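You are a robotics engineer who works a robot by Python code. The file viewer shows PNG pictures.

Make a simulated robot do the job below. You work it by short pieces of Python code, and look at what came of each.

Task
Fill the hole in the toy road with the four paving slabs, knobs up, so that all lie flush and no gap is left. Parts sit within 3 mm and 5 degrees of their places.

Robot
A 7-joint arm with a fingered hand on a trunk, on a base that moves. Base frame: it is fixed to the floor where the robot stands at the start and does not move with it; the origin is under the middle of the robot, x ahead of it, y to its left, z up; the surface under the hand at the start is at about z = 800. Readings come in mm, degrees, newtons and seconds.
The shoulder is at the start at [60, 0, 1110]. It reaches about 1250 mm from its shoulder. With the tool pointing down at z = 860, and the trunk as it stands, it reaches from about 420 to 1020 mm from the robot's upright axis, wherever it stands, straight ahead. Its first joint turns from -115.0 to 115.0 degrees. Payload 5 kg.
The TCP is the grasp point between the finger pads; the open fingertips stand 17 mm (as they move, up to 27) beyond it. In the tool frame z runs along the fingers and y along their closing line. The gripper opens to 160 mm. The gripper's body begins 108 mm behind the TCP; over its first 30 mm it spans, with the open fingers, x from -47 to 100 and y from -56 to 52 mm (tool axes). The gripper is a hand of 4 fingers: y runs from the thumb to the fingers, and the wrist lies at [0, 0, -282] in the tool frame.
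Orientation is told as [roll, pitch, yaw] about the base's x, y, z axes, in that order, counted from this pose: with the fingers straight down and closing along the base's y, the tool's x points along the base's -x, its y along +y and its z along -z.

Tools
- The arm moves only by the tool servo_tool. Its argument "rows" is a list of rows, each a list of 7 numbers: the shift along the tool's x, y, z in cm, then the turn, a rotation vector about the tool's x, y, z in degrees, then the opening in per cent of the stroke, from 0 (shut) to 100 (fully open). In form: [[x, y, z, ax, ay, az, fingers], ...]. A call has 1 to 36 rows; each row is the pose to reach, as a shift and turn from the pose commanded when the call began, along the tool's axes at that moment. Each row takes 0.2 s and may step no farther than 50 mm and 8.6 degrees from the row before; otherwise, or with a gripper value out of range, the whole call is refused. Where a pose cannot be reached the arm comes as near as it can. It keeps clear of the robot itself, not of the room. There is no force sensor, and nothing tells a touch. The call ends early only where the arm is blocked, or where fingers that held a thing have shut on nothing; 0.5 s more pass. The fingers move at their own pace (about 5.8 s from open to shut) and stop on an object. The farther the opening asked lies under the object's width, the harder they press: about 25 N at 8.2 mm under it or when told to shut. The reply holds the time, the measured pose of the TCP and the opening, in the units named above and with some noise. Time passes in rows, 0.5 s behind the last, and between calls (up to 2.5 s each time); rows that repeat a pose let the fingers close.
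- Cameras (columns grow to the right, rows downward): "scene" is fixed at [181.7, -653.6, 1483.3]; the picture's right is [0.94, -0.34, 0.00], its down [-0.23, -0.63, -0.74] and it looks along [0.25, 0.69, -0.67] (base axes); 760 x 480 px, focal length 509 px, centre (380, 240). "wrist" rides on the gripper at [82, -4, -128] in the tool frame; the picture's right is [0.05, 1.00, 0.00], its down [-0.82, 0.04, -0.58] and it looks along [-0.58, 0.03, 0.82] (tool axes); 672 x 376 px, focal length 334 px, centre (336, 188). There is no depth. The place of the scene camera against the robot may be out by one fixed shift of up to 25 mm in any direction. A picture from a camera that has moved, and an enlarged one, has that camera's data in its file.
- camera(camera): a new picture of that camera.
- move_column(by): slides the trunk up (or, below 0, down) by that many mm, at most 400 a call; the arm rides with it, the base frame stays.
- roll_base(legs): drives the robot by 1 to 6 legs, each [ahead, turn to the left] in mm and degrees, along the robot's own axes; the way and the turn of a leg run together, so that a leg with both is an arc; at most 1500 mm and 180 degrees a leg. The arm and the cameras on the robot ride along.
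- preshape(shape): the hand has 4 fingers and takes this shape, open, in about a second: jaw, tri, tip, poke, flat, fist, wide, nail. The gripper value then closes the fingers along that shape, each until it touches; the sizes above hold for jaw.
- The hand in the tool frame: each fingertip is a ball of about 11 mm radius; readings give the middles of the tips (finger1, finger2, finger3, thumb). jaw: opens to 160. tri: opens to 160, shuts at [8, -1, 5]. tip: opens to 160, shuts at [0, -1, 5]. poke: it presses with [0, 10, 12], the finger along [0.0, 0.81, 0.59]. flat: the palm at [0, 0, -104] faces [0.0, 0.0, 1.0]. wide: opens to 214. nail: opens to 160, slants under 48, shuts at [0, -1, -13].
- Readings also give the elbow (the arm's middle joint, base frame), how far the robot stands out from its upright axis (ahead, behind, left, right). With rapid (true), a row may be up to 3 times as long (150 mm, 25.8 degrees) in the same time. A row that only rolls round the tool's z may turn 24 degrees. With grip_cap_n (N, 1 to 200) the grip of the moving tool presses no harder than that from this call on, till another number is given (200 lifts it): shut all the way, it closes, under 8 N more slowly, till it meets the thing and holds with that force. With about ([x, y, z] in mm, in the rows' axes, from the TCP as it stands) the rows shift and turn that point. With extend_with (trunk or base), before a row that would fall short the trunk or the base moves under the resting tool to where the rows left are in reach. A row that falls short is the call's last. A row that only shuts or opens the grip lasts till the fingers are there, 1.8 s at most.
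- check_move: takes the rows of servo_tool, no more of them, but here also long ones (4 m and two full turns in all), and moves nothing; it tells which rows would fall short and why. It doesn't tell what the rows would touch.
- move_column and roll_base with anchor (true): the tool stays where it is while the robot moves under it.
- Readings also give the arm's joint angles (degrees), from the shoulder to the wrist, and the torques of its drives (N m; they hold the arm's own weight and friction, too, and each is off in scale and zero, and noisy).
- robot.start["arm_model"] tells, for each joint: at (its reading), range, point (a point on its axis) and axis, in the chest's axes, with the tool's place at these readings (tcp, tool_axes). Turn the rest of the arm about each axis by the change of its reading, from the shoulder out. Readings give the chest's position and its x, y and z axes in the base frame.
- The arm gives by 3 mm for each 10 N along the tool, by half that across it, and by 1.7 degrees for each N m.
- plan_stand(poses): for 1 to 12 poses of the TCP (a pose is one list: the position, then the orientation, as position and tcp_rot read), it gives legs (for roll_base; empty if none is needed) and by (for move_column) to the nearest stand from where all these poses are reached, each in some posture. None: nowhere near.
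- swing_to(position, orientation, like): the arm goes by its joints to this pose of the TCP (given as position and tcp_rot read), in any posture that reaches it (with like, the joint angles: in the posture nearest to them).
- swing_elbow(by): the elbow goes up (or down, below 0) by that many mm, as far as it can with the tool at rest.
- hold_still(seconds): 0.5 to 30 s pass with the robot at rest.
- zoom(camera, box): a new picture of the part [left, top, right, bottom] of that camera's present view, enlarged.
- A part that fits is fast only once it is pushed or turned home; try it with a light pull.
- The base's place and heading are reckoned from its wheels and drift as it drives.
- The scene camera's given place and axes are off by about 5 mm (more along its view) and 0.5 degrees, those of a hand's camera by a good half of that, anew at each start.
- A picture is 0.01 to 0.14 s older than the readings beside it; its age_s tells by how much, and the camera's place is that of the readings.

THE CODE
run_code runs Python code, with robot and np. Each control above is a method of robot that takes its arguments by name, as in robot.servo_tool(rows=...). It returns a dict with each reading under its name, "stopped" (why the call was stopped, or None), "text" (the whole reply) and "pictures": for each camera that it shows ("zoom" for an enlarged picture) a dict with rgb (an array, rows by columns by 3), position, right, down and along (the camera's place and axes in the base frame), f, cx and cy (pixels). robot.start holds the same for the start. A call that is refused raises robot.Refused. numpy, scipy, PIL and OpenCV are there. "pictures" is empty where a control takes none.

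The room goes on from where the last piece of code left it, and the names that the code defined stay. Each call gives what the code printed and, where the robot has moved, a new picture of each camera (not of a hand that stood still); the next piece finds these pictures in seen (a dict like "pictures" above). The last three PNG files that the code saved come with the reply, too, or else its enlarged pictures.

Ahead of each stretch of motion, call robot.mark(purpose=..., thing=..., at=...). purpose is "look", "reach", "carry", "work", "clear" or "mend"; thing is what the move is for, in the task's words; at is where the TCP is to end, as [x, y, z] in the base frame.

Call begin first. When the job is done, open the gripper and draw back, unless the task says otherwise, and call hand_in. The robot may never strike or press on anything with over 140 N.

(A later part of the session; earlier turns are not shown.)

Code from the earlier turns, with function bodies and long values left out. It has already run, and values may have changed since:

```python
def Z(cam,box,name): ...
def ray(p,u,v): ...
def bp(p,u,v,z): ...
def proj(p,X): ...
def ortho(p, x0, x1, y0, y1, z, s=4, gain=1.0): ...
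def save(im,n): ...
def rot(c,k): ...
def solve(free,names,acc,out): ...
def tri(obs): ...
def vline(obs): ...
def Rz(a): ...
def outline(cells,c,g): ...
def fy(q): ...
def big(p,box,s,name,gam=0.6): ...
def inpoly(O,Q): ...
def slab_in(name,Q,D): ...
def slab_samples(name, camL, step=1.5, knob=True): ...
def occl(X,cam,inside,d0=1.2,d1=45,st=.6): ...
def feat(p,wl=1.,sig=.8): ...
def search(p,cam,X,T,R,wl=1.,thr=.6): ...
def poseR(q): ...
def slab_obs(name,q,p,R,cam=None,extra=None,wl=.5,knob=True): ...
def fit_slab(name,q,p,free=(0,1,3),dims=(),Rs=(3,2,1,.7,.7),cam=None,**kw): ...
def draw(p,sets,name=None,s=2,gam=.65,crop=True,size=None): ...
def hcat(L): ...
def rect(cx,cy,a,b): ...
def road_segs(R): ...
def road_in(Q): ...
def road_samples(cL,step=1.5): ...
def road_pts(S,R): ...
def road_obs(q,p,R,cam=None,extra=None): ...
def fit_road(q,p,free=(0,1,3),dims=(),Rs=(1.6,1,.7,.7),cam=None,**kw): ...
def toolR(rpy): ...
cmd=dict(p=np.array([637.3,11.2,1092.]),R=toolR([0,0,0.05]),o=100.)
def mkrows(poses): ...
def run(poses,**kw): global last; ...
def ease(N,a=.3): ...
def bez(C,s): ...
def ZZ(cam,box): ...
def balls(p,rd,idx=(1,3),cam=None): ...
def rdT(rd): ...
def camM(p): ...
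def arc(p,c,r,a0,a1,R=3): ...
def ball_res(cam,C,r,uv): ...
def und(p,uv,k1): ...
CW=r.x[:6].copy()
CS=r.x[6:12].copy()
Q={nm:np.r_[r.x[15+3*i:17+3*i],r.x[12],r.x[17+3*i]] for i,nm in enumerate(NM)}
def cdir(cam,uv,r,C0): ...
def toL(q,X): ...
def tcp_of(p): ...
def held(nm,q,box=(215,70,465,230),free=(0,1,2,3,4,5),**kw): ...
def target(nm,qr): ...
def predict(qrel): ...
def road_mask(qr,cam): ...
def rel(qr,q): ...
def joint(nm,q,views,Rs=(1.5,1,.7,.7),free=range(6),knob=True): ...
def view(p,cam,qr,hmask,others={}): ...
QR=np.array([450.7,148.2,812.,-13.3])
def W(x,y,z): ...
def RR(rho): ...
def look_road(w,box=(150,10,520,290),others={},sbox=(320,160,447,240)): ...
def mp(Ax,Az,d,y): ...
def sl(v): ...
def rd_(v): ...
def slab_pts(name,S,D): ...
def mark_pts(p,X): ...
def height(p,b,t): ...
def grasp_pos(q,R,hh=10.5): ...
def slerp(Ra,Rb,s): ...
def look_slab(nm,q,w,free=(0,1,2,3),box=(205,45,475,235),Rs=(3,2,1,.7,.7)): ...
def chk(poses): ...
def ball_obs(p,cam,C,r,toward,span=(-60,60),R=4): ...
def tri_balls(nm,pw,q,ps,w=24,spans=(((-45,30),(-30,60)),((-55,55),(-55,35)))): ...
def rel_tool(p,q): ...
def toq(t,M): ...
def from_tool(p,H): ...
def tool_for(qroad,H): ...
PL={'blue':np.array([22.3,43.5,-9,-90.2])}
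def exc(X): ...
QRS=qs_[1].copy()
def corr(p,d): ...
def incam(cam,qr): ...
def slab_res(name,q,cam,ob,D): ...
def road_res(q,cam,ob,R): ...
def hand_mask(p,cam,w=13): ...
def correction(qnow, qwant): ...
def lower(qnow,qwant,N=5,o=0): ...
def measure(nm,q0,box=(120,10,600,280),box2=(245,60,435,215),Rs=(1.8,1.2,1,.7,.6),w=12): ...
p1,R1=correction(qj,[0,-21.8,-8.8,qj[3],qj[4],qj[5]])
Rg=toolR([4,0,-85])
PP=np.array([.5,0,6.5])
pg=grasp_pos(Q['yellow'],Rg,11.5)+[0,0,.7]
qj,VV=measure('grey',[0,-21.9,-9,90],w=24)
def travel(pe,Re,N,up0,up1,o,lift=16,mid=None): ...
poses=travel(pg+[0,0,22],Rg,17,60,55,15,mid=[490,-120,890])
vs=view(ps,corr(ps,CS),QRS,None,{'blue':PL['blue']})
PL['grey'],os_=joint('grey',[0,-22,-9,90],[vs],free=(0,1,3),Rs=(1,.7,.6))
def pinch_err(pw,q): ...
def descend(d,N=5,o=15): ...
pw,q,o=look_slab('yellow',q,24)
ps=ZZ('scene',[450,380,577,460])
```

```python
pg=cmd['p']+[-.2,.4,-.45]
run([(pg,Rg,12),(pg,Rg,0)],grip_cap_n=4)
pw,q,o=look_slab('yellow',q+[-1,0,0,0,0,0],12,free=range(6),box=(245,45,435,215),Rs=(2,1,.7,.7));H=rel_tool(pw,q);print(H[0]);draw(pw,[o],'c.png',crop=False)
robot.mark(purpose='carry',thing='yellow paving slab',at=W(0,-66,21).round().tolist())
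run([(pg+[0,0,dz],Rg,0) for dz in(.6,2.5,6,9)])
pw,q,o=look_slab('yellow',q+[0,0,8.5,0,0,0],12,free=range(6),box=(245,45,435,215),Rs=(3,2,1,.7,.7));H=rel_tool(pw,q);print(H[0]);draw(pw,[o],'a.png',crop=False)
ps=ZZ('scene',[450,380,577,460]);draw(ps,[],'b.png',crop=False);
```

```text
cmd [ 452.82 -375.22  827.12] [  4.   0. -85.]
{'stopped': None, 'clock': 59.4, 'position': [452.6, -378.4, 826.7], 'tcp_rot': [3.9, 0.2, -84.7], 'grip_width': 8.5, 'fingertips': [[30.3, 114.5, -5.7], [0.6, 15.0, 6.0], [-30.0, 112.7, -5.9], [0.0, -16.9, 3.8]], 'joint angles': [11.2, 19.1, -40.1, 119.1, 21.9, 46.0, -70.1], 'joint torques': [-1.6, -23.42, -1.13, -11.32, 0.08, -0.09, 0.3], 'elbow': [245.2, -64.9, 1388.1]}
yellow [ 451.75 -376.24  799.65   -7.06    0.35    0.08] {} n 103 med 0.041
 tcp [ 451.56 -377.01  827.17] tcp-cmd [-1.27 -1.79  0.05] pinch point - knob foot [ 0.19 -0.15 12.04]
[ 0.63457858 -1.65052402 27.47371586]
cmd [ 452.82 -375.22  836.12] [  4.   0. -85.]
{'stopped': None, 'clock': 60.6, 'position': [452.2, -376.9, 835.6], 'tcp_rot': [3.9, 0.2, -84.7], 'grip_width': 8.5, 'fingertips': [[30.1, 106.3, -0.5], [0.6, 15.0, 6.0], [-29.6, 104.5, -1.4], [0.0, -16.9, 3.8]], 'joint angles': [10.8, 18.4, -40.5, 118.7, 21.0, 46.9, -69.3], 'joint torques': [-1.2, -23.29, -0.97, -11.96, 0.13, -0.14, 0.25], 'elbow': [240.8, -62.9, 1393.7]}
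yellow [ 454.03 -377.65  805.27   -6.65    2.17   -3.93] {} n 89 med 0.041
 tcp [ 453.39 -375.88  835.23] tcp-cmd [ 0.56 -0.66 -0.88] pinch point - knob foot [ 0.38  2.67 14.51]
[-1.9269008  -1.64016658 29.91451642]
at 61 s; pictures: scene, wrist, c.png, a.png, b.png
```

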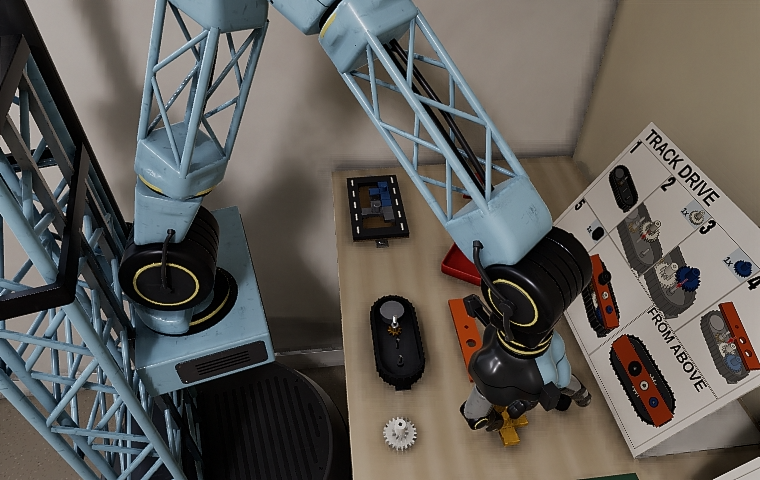

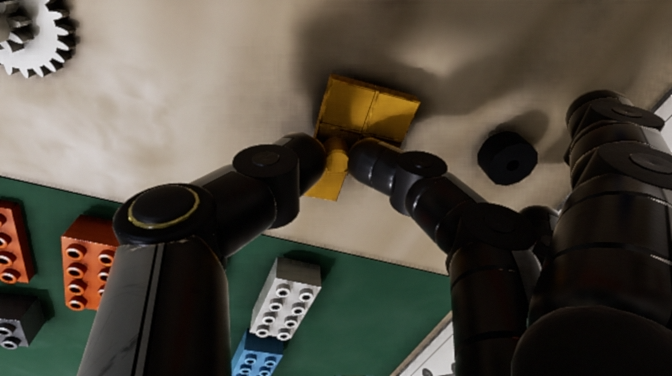

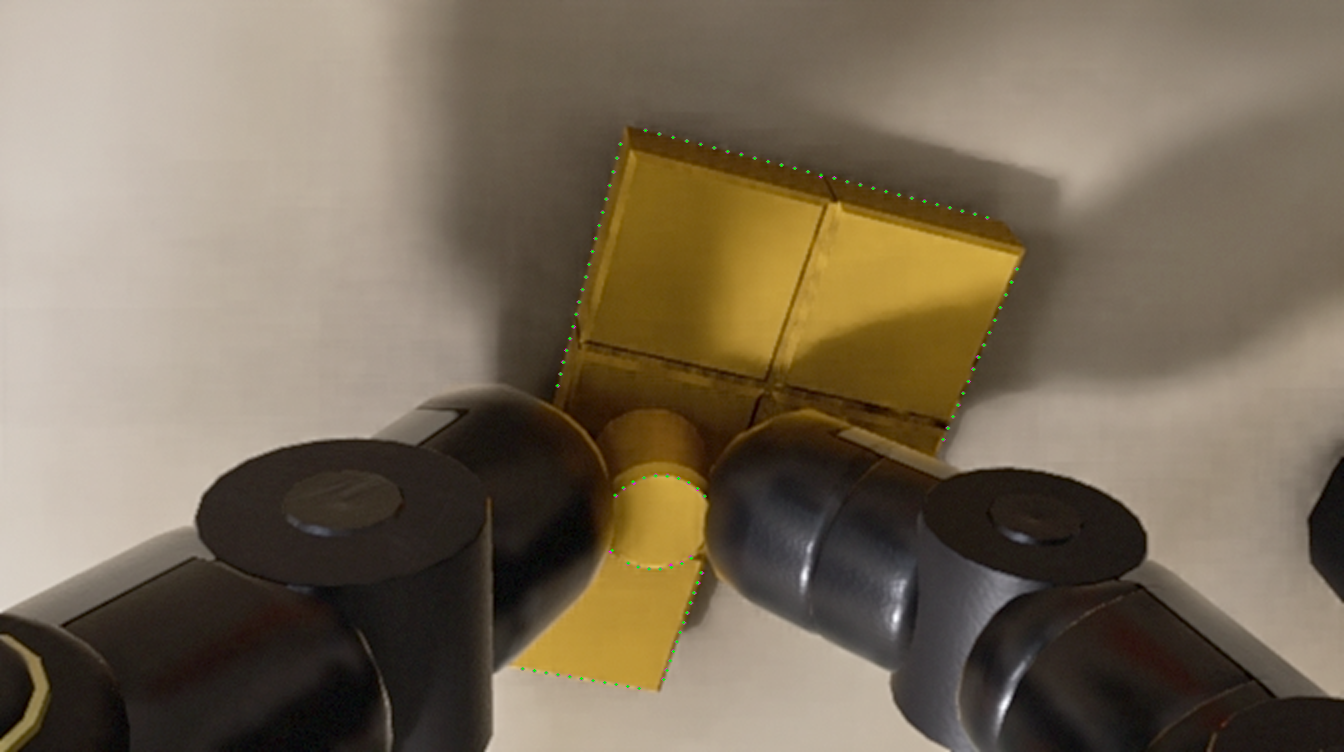

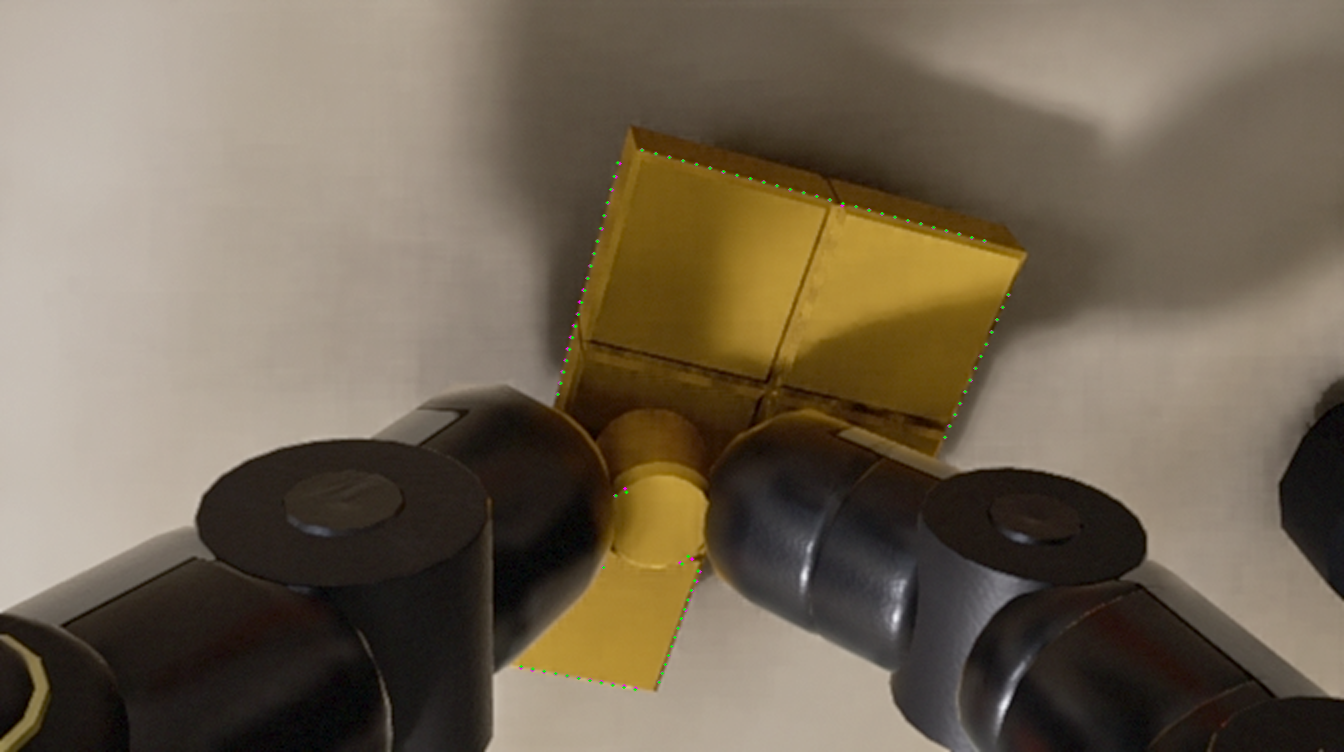

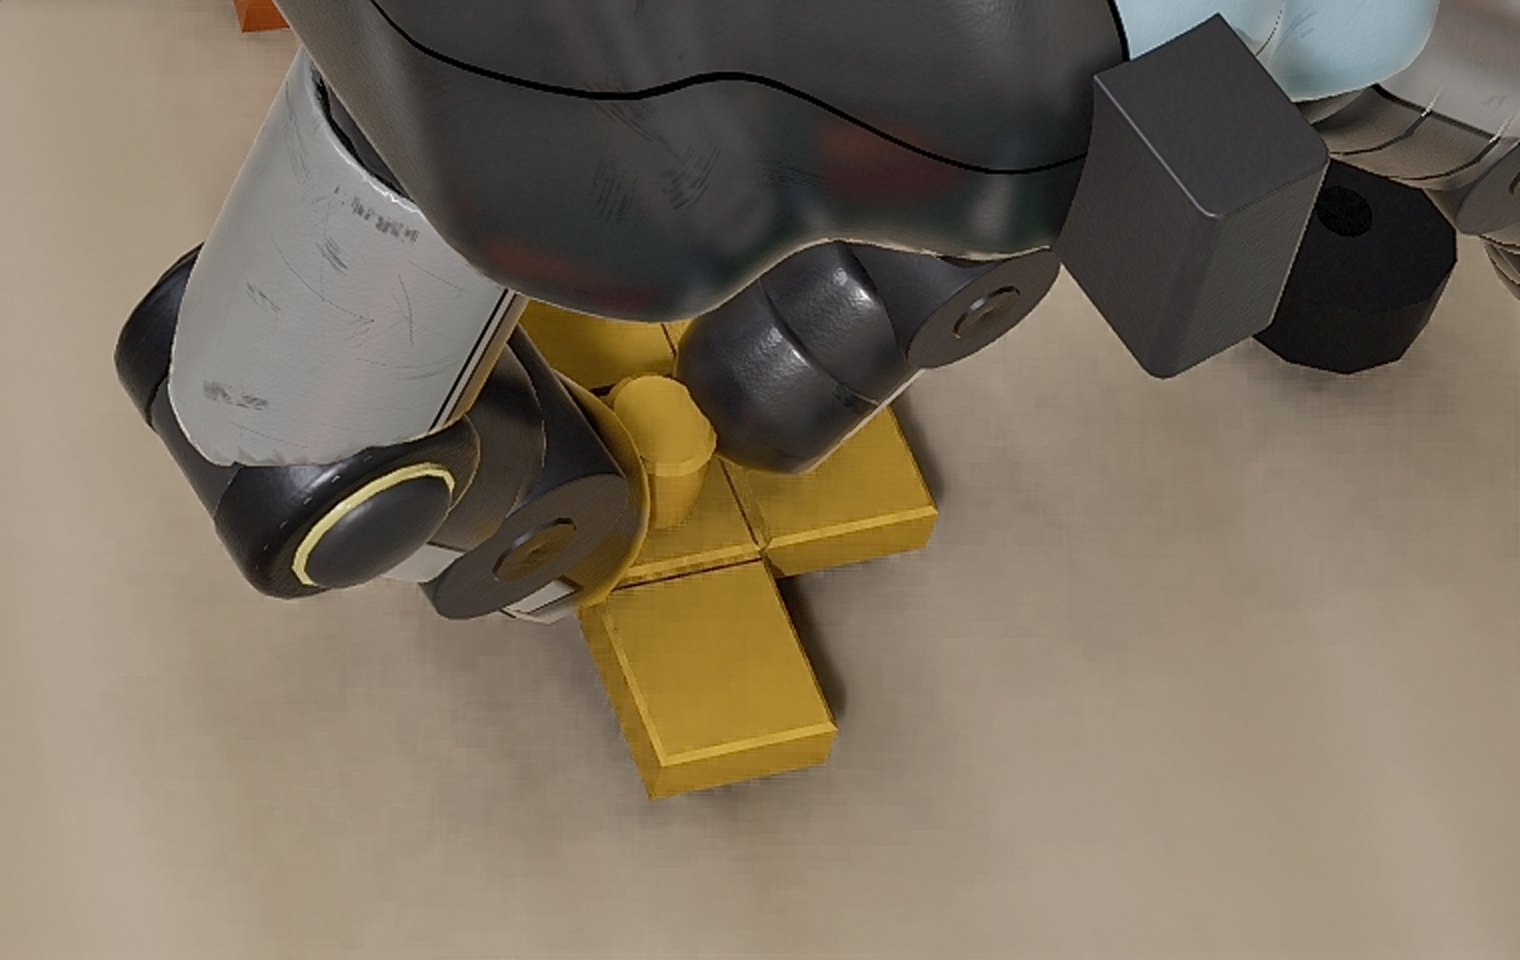

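```python
c=corr(pw,CW);t,R=tcp_of(pw)
q,o=fit_slab('yellow',np.r_[t+R@[.63,-1.65,27.47],-7.3,0,0],pw,free=range(6),cam=c,extra=hand_mask(pw,c,12),Rs=(1,.7,.7));H=rel_tool(pw,q);print(H[0])
pe,Re=tool_for([0,-66,10,90],H);pe=pe+Rz(QR[3])@[.2,1.0,0]
N=18;s=ease(N,.25);p0=cmd['p'];Ra=cmd['R'];pts=bez([p0,p0+[0,0,55],[470,-150,880],pe+[0,0,50],pe],ease(N,.45))
poses=[(pts[i],slerp(Ra,Re,s[i]),0) for i in range(N)];chk(poses);run(poses)
pw=ZZ('wrist',(245,45,435,215));c=corr(pw,CW)
q,o=fit_slab('yellow',from_tool(pw,H),pw,free=range(6),cam=c,extra=hand_mask(pw,c,12),Rs=(1.2,1,.7,.7));H=rel_tool(pw,q);print(H[0])
def measure_held(nm,H,box=(120,10,600,280),box2=(245,45,435,215)):
    pw=ZZ('wrist',box2);c=corr(pw,CW);q=from_tool(pw,H);q0=toq(*rel(QR,q))
    V,o,qa=look_road(12,box=box,others={**PL,nm:q0});q0=toq(*rel(qa,q));ps=V[1][0];cs=corr(ps,CS)
    VV=[view(pw,c,qa,hand_mask(pw,c,12),PL),view(ps,cs,QRS,hand_mask(pw,cs,12),PL)];print('from tool',q0.round(2))
    qj,os_=joint(nm,q0,VV,Rs=(1.2,1,.7,.6))
    draw(V[0][0],[o],'c.png',crop=False,gam=.55);draw(pw,[os_[0]],'a.png',crop=False,gam=.55);save(draw(ps,[os_[1]],s=3,crop=False,gam=.55)[250:1400,450:1650],'b.png')
    return qj,VV
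qj,VV=measure_held('yellow',H)
```

```text
yellow [ 453.56 -375.05  807.74   -7.87    0.38    0.38] {} n 103 med 0.053
[ 0.71554128 -1.68888558 27.44209323]
every row is in reach
fingertips at the last pose, as now bent (base frame): [[405.0, 188.0, 859.0], [435.0, 98.0, 845.0], [465.0, 187.0, 859.0], [435.0, 66.0, 845.0]]
cmd [436.55  84.48 849.49] [ 4.39 -0.21 -0.12]
{'stopped': None, 'clock': 64.5, 'position': [435.8, 82.4, 849.2], 'tcp_rot': [4.5, -0.5, -0.1], 'grip_width': 8.5, 'fingertips': [[30.1, 106.3, -0.5], [0.6, 15.0, 6.0], [-29.6, 104.5, -1.4], [0.0, -16.9, 3.8]], 'joint angles': [-19.7, -2.2, -10.4, 137.7, 5.8, 43.4, -84.8], 'joint torques': [-1.19, -14.84, 2.25, -11.44, 0.13, -0.1, 0.25], 'elbow': [87.0, 0.2, 1429.5]}
yellow [433.98  83.57 823.8   76.61   0.56  -1.  ] {} n 104 med 0.03
[ 0.90573313 -1.70387491 26.98559451]
road [449.46 147.95 814.12 -13.47   0.     0.  ] {} n 308 med 0.111
road [449.61 148.08 813.75 -13.39   0.36  -0.29] {} n 288 med 0.096
tcp in road: seen [  0.65 -66.37  37.57] read [ -0.61 -67.01  38.84] cmd [  0.89 -65.27  37.49]
from tool [ -0.23 -66.3   10.53  90.     0.36  -0.64]
yellow joint [ -0.05 -66.21  10.14  89.98   0.2   -0.78] [101, 65] 0.108
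at 65 s; pictures: scene, wrist, c.png, a.png, b.png
```

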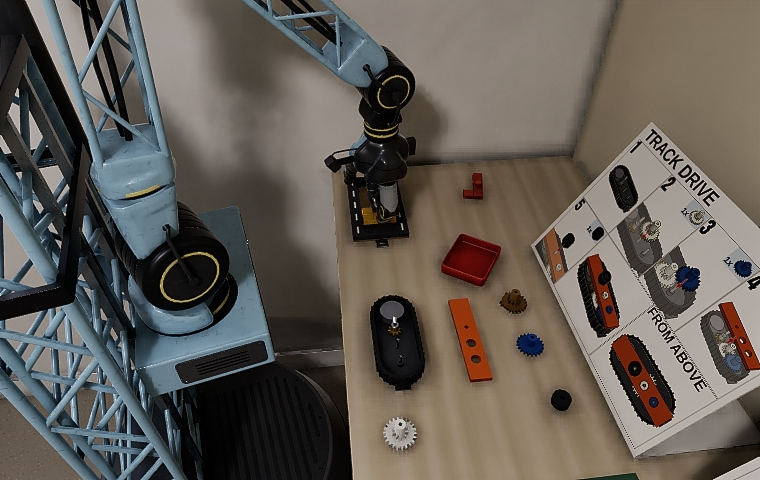

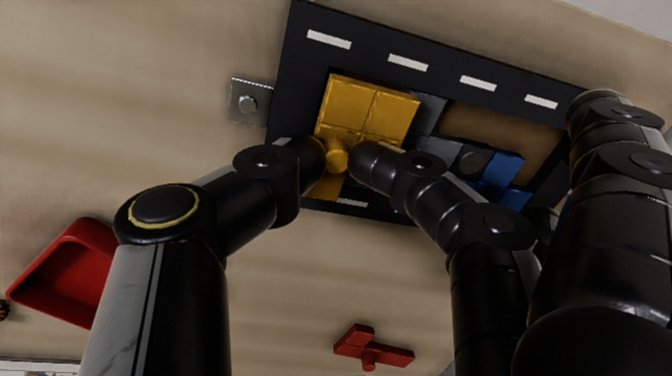

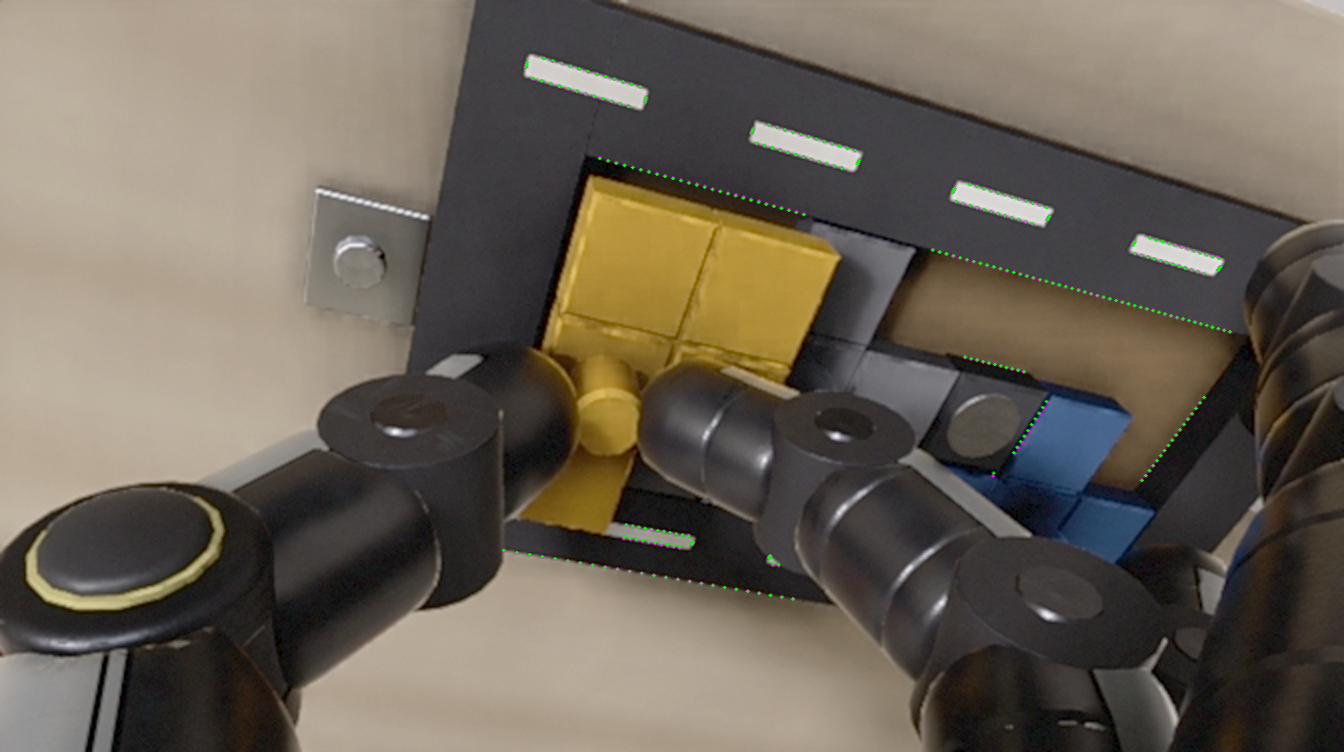

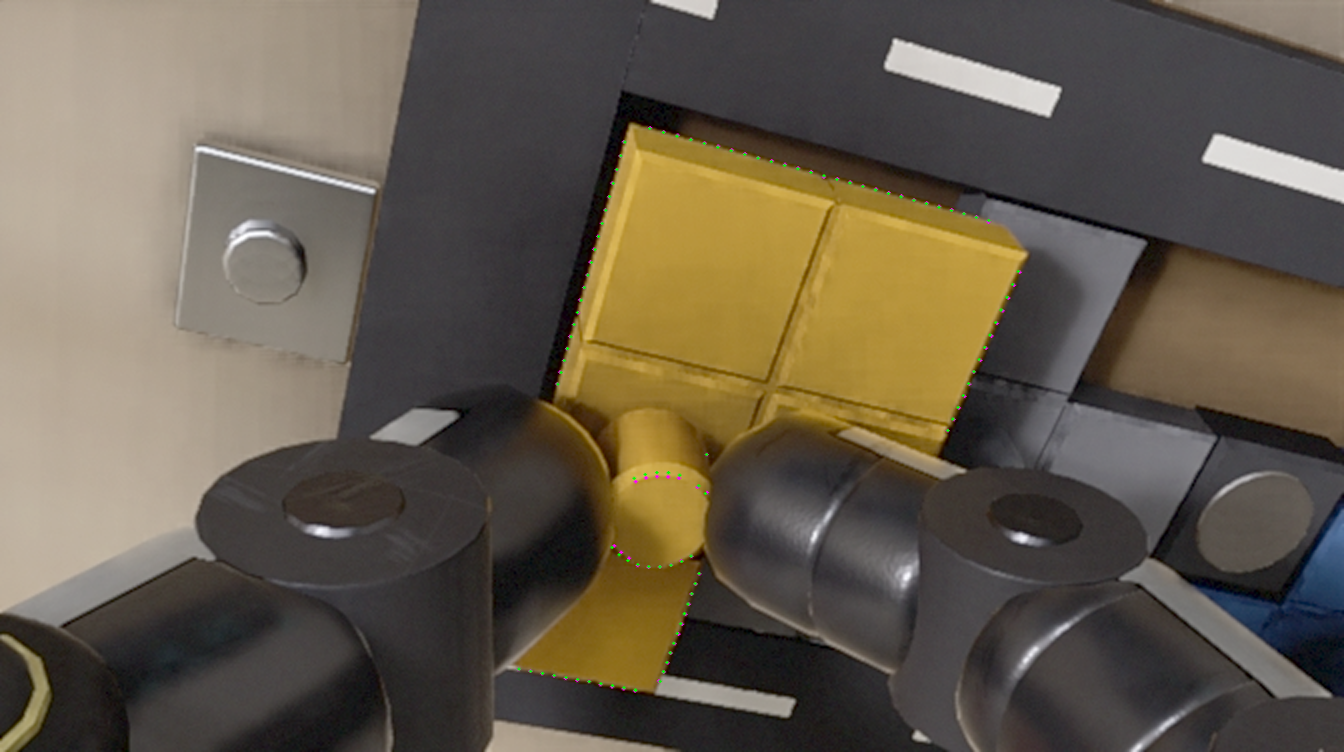

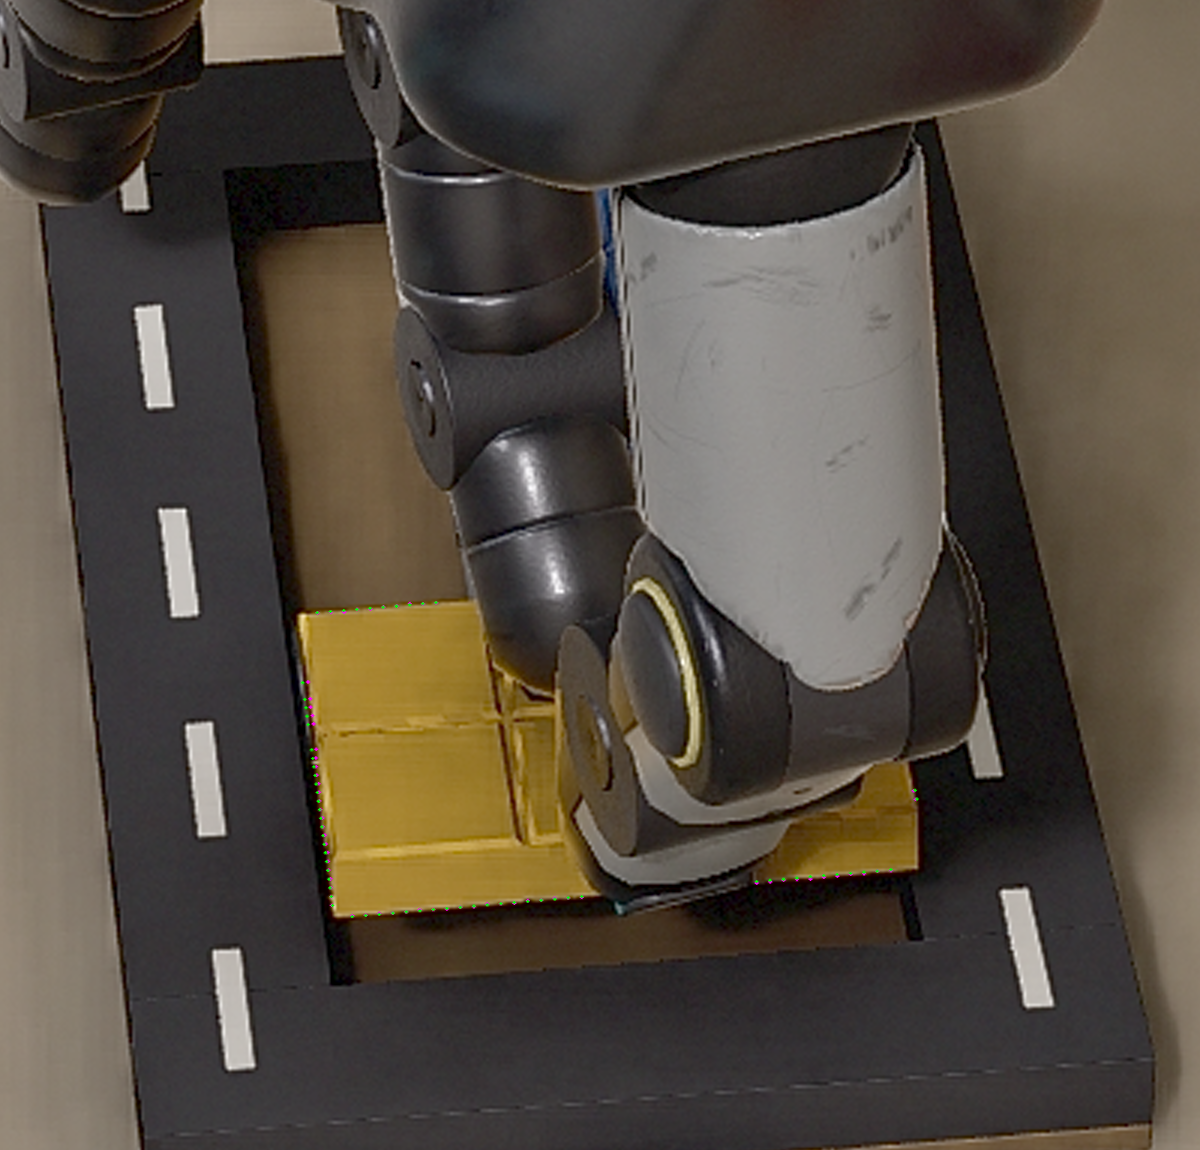

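```python
run(lower(qj,[-.05,-65.8,1.4,90,qj[4]*.5,qj[5]*.5]))
qj,VV=measure_held('yellow',H)
```

```text
cmd [436.84  84.88 840.75] [ 4.38  0.19 -0.1 ]
{'stopped': None, 'clock': 65.9, 'position': [434.9, 83.2, 840.9], 'tcp_rot': [4.8, 0.1, -0.1], 'grip_width': 8.5, 'fingertips': [[30.1, 106.3, -0.5], [0.6, 15.0, 6.0], [-29.6, 104.5, -1.4], [0.0, -16.9, 3.8]], 'joint angles': [-19.6, -1.0, -10.5, 138.0, 6.6, 42.5, -85.6], 'joint torques': [-1.21, -15.04, 2.15, -11.48, 0.16, -0.01, 0.25], 'elbow': [92.8, 0.4, 1429.4]}
road [449.79 148.89 812.2  -13.29   0.     0.  ] {} n 247 med 0.066
road [449.82 148.98 812.21 -13.21   0.37  -0.15] {} n 246 med 0.011
tcp in road: seen [  0.85 -65.76  28.65] read [ -0.12 -65.39  28.41] cmd [  1.08 -64.81  28.75]
from tool [ -0.24 -65.65   1.62  89.93   0.43  -0.22]
yellow joint [ -0.11 -65.61   1.39  89.85   0.05  -0.29] [103, 66] 0.074
at 66 s; pictures: scene, wrist, c.png, a.png, b.png
```

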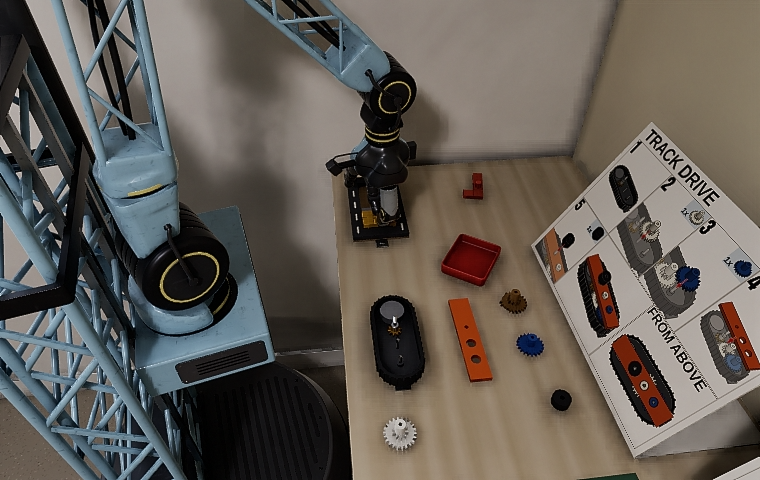

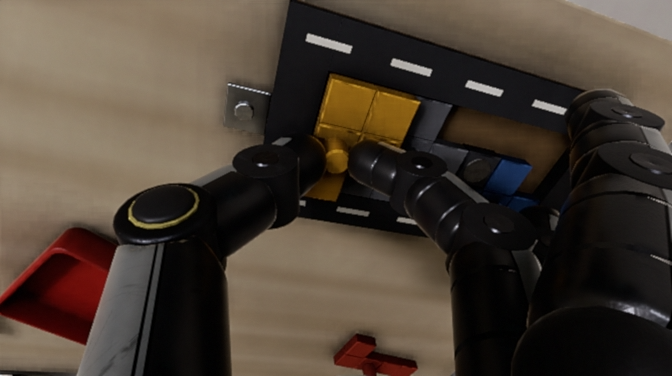

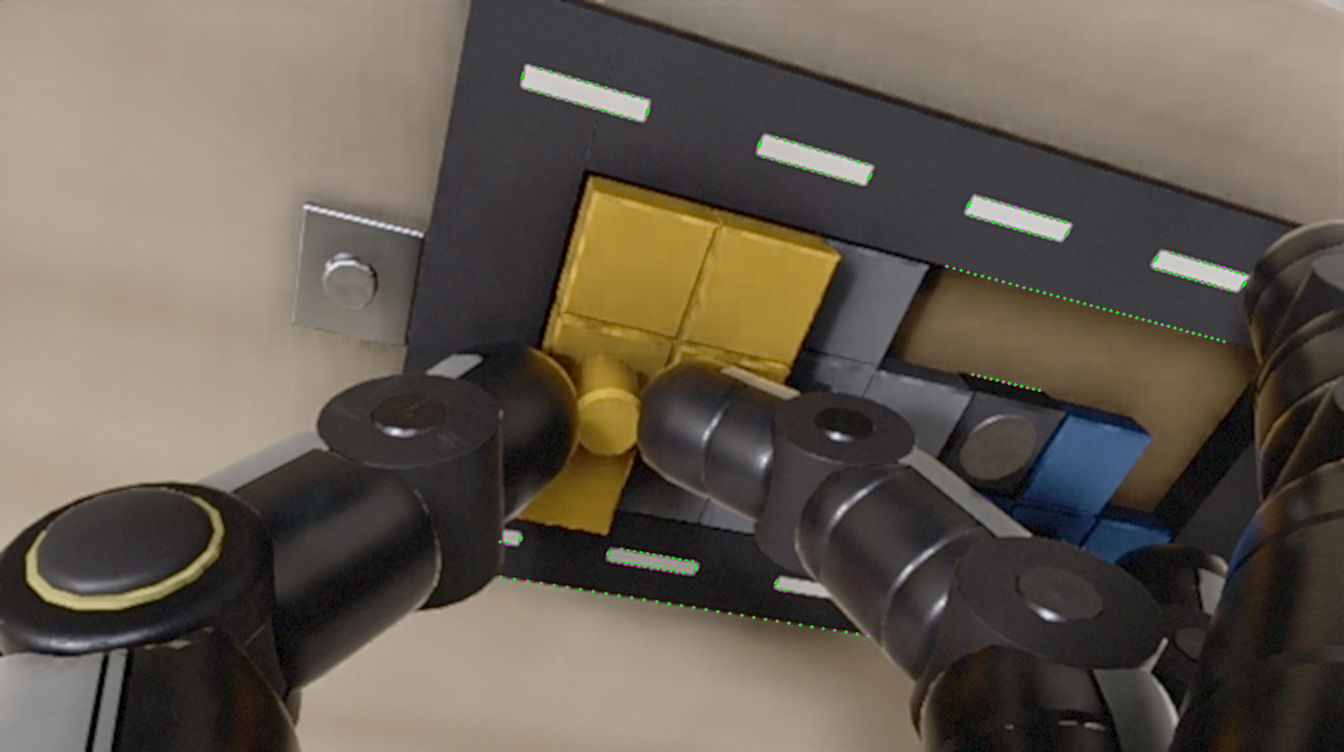

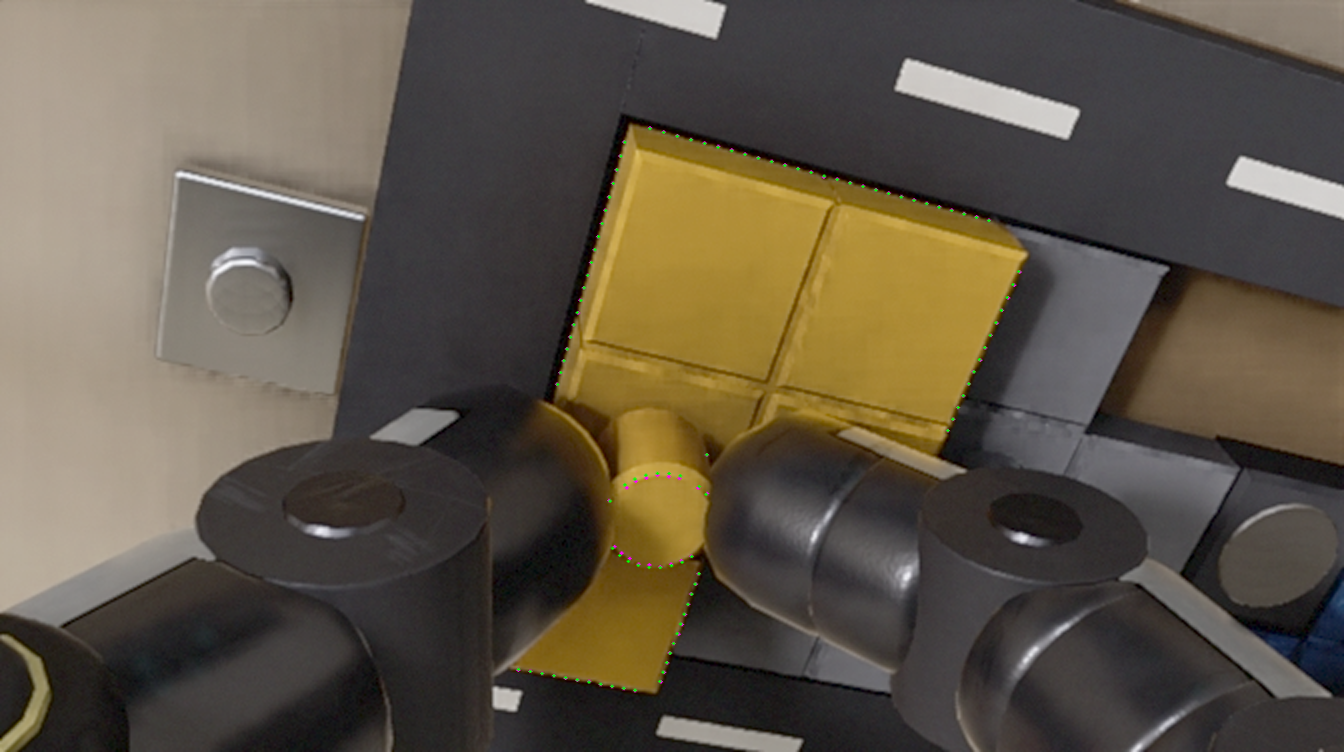

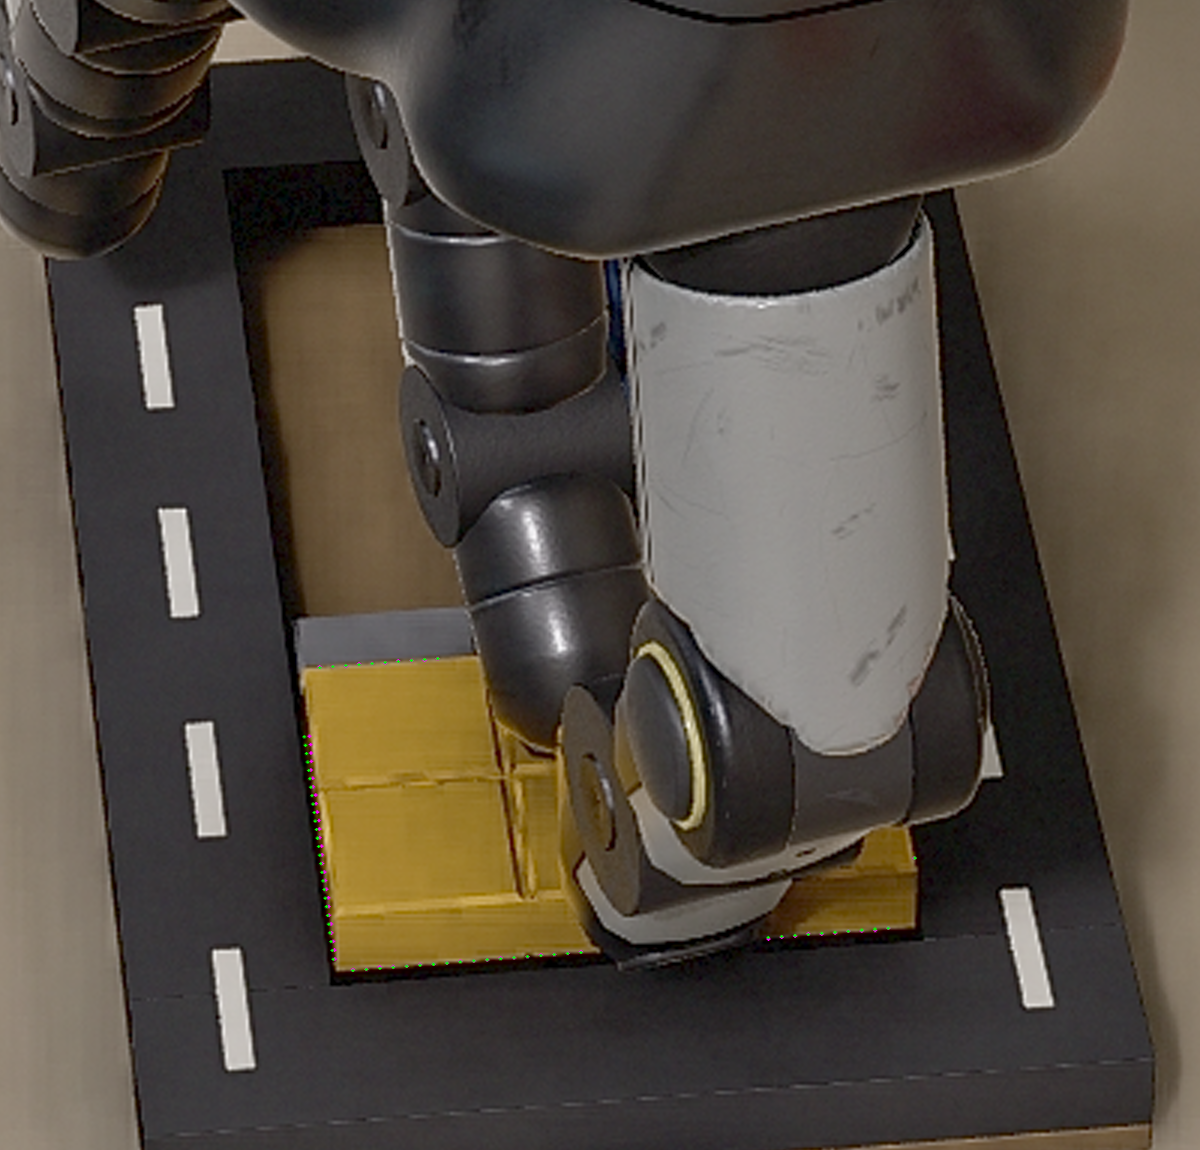

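```python
run([(*correction(qj,[0,-65.8,z,89.95,qj[4],qj[5]]),0) for z in(.7,-.7,-2.6,-4.6,-6,-6.4)])
qj,VV=measure_held('yellow',H)
if qj[2]<-5 and max(abs(qj[4:]))<2:
    robot.mark(purpose='clear',thing='yellow paving slab',at=(cmd['p']+[0,0,20]).round().tolist())
    run([(cmd['p'],cmd['R'],13)])
    qj,VV=measure('yellow',[0,-65.8,-9,90],w=21,Rs=(1.2,1,.7),box2=(245,45,435,215))
```

```text
cmd [436.9   84.68 832.96] [ 4.38  0.19 -0.  ]
{'stopped': None, 'clock': 67.2, 'position': [434.9, 83.9, 834.1], 'tcp_rot': [4.7, 0.1, -0.2], 'grip_width': 9.0, 'fingertips': [[30.1, 106.3, -0.5], [0.6, 15.0, 6.0], [-29.6, 104.5, -1.4], [0.0, -16.9, 3.8]], 'joint angles': [-19.6, -0.3, -10.5, 138.3, 6.8, 41.5, -85.8], 'joint torques': [-1.59, -13.69, 2.75, -10.33, 0.12, -0.35, 0.3], 'elbow': [101.3, 4.3, 1427.4]}
road [449.23 148.55 812.27 -13.36   0.     0.  ] {} n 254 med 0.053
road [449.3  148.68 812.18 -13.29   0.27  -0.21] {} n 242 med 0.021
tcp in road: seen [  1.11 -65.85  22.  ] read [ -0.4  -65.83  21.82] cmd [  1.18 -65.    20.96]
from tool [  0.03 -65.72  -5.03  89.91   0.48  -0.23]
yellow joint [  0.8  -65.56  -5.71  90.     0.52  -0.06] [78, 35] 0.089
cmd [436.9   84.68 832.96] [ 4.38  0.19 -0.  ]
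{'stopped': None, 'clock': 68.5, 'position': [435.1, 84.2, 834.0], 'tcp_rot': [4.5, 0.0, 0.3], 'grip_width': 22.5, 'fingertips': [[30.1, 106.3, -0.5], [0.3, 20.5, 6.0], [-29.6, 104.5, -1.4], [-1.0, -23.2, 4.3]], 'joint angles': [-19.6, -0.3, -10.5, 138.3, 6.7, 41.5, -86.1], 'joint torques': [-1.14, -14.04, 2.12, -9.85, -0.21, 0.07, 0.32], 'elbow': [101.3, 4.3, 1427.4]}
road [449.98 147.14 812.95 -13.46   0.     0.  ] {} n 280 med 0.053
road [450.01 147.22 812.96 -13.38   0.3   -0.17] {} n 267 med 0.016
tcp in road: seen [  1.23 -65.6   21.81] read [  0.66 -66.85  22.38] cmd [  1.18 -65.    20.96]
yellow joint [  0.69 -64.6   -9.43  90.69   1.66   0.46] [90, 32] 0.114
at 69 s; pictures: scene, wrist, c.png, a.png, b.png
```

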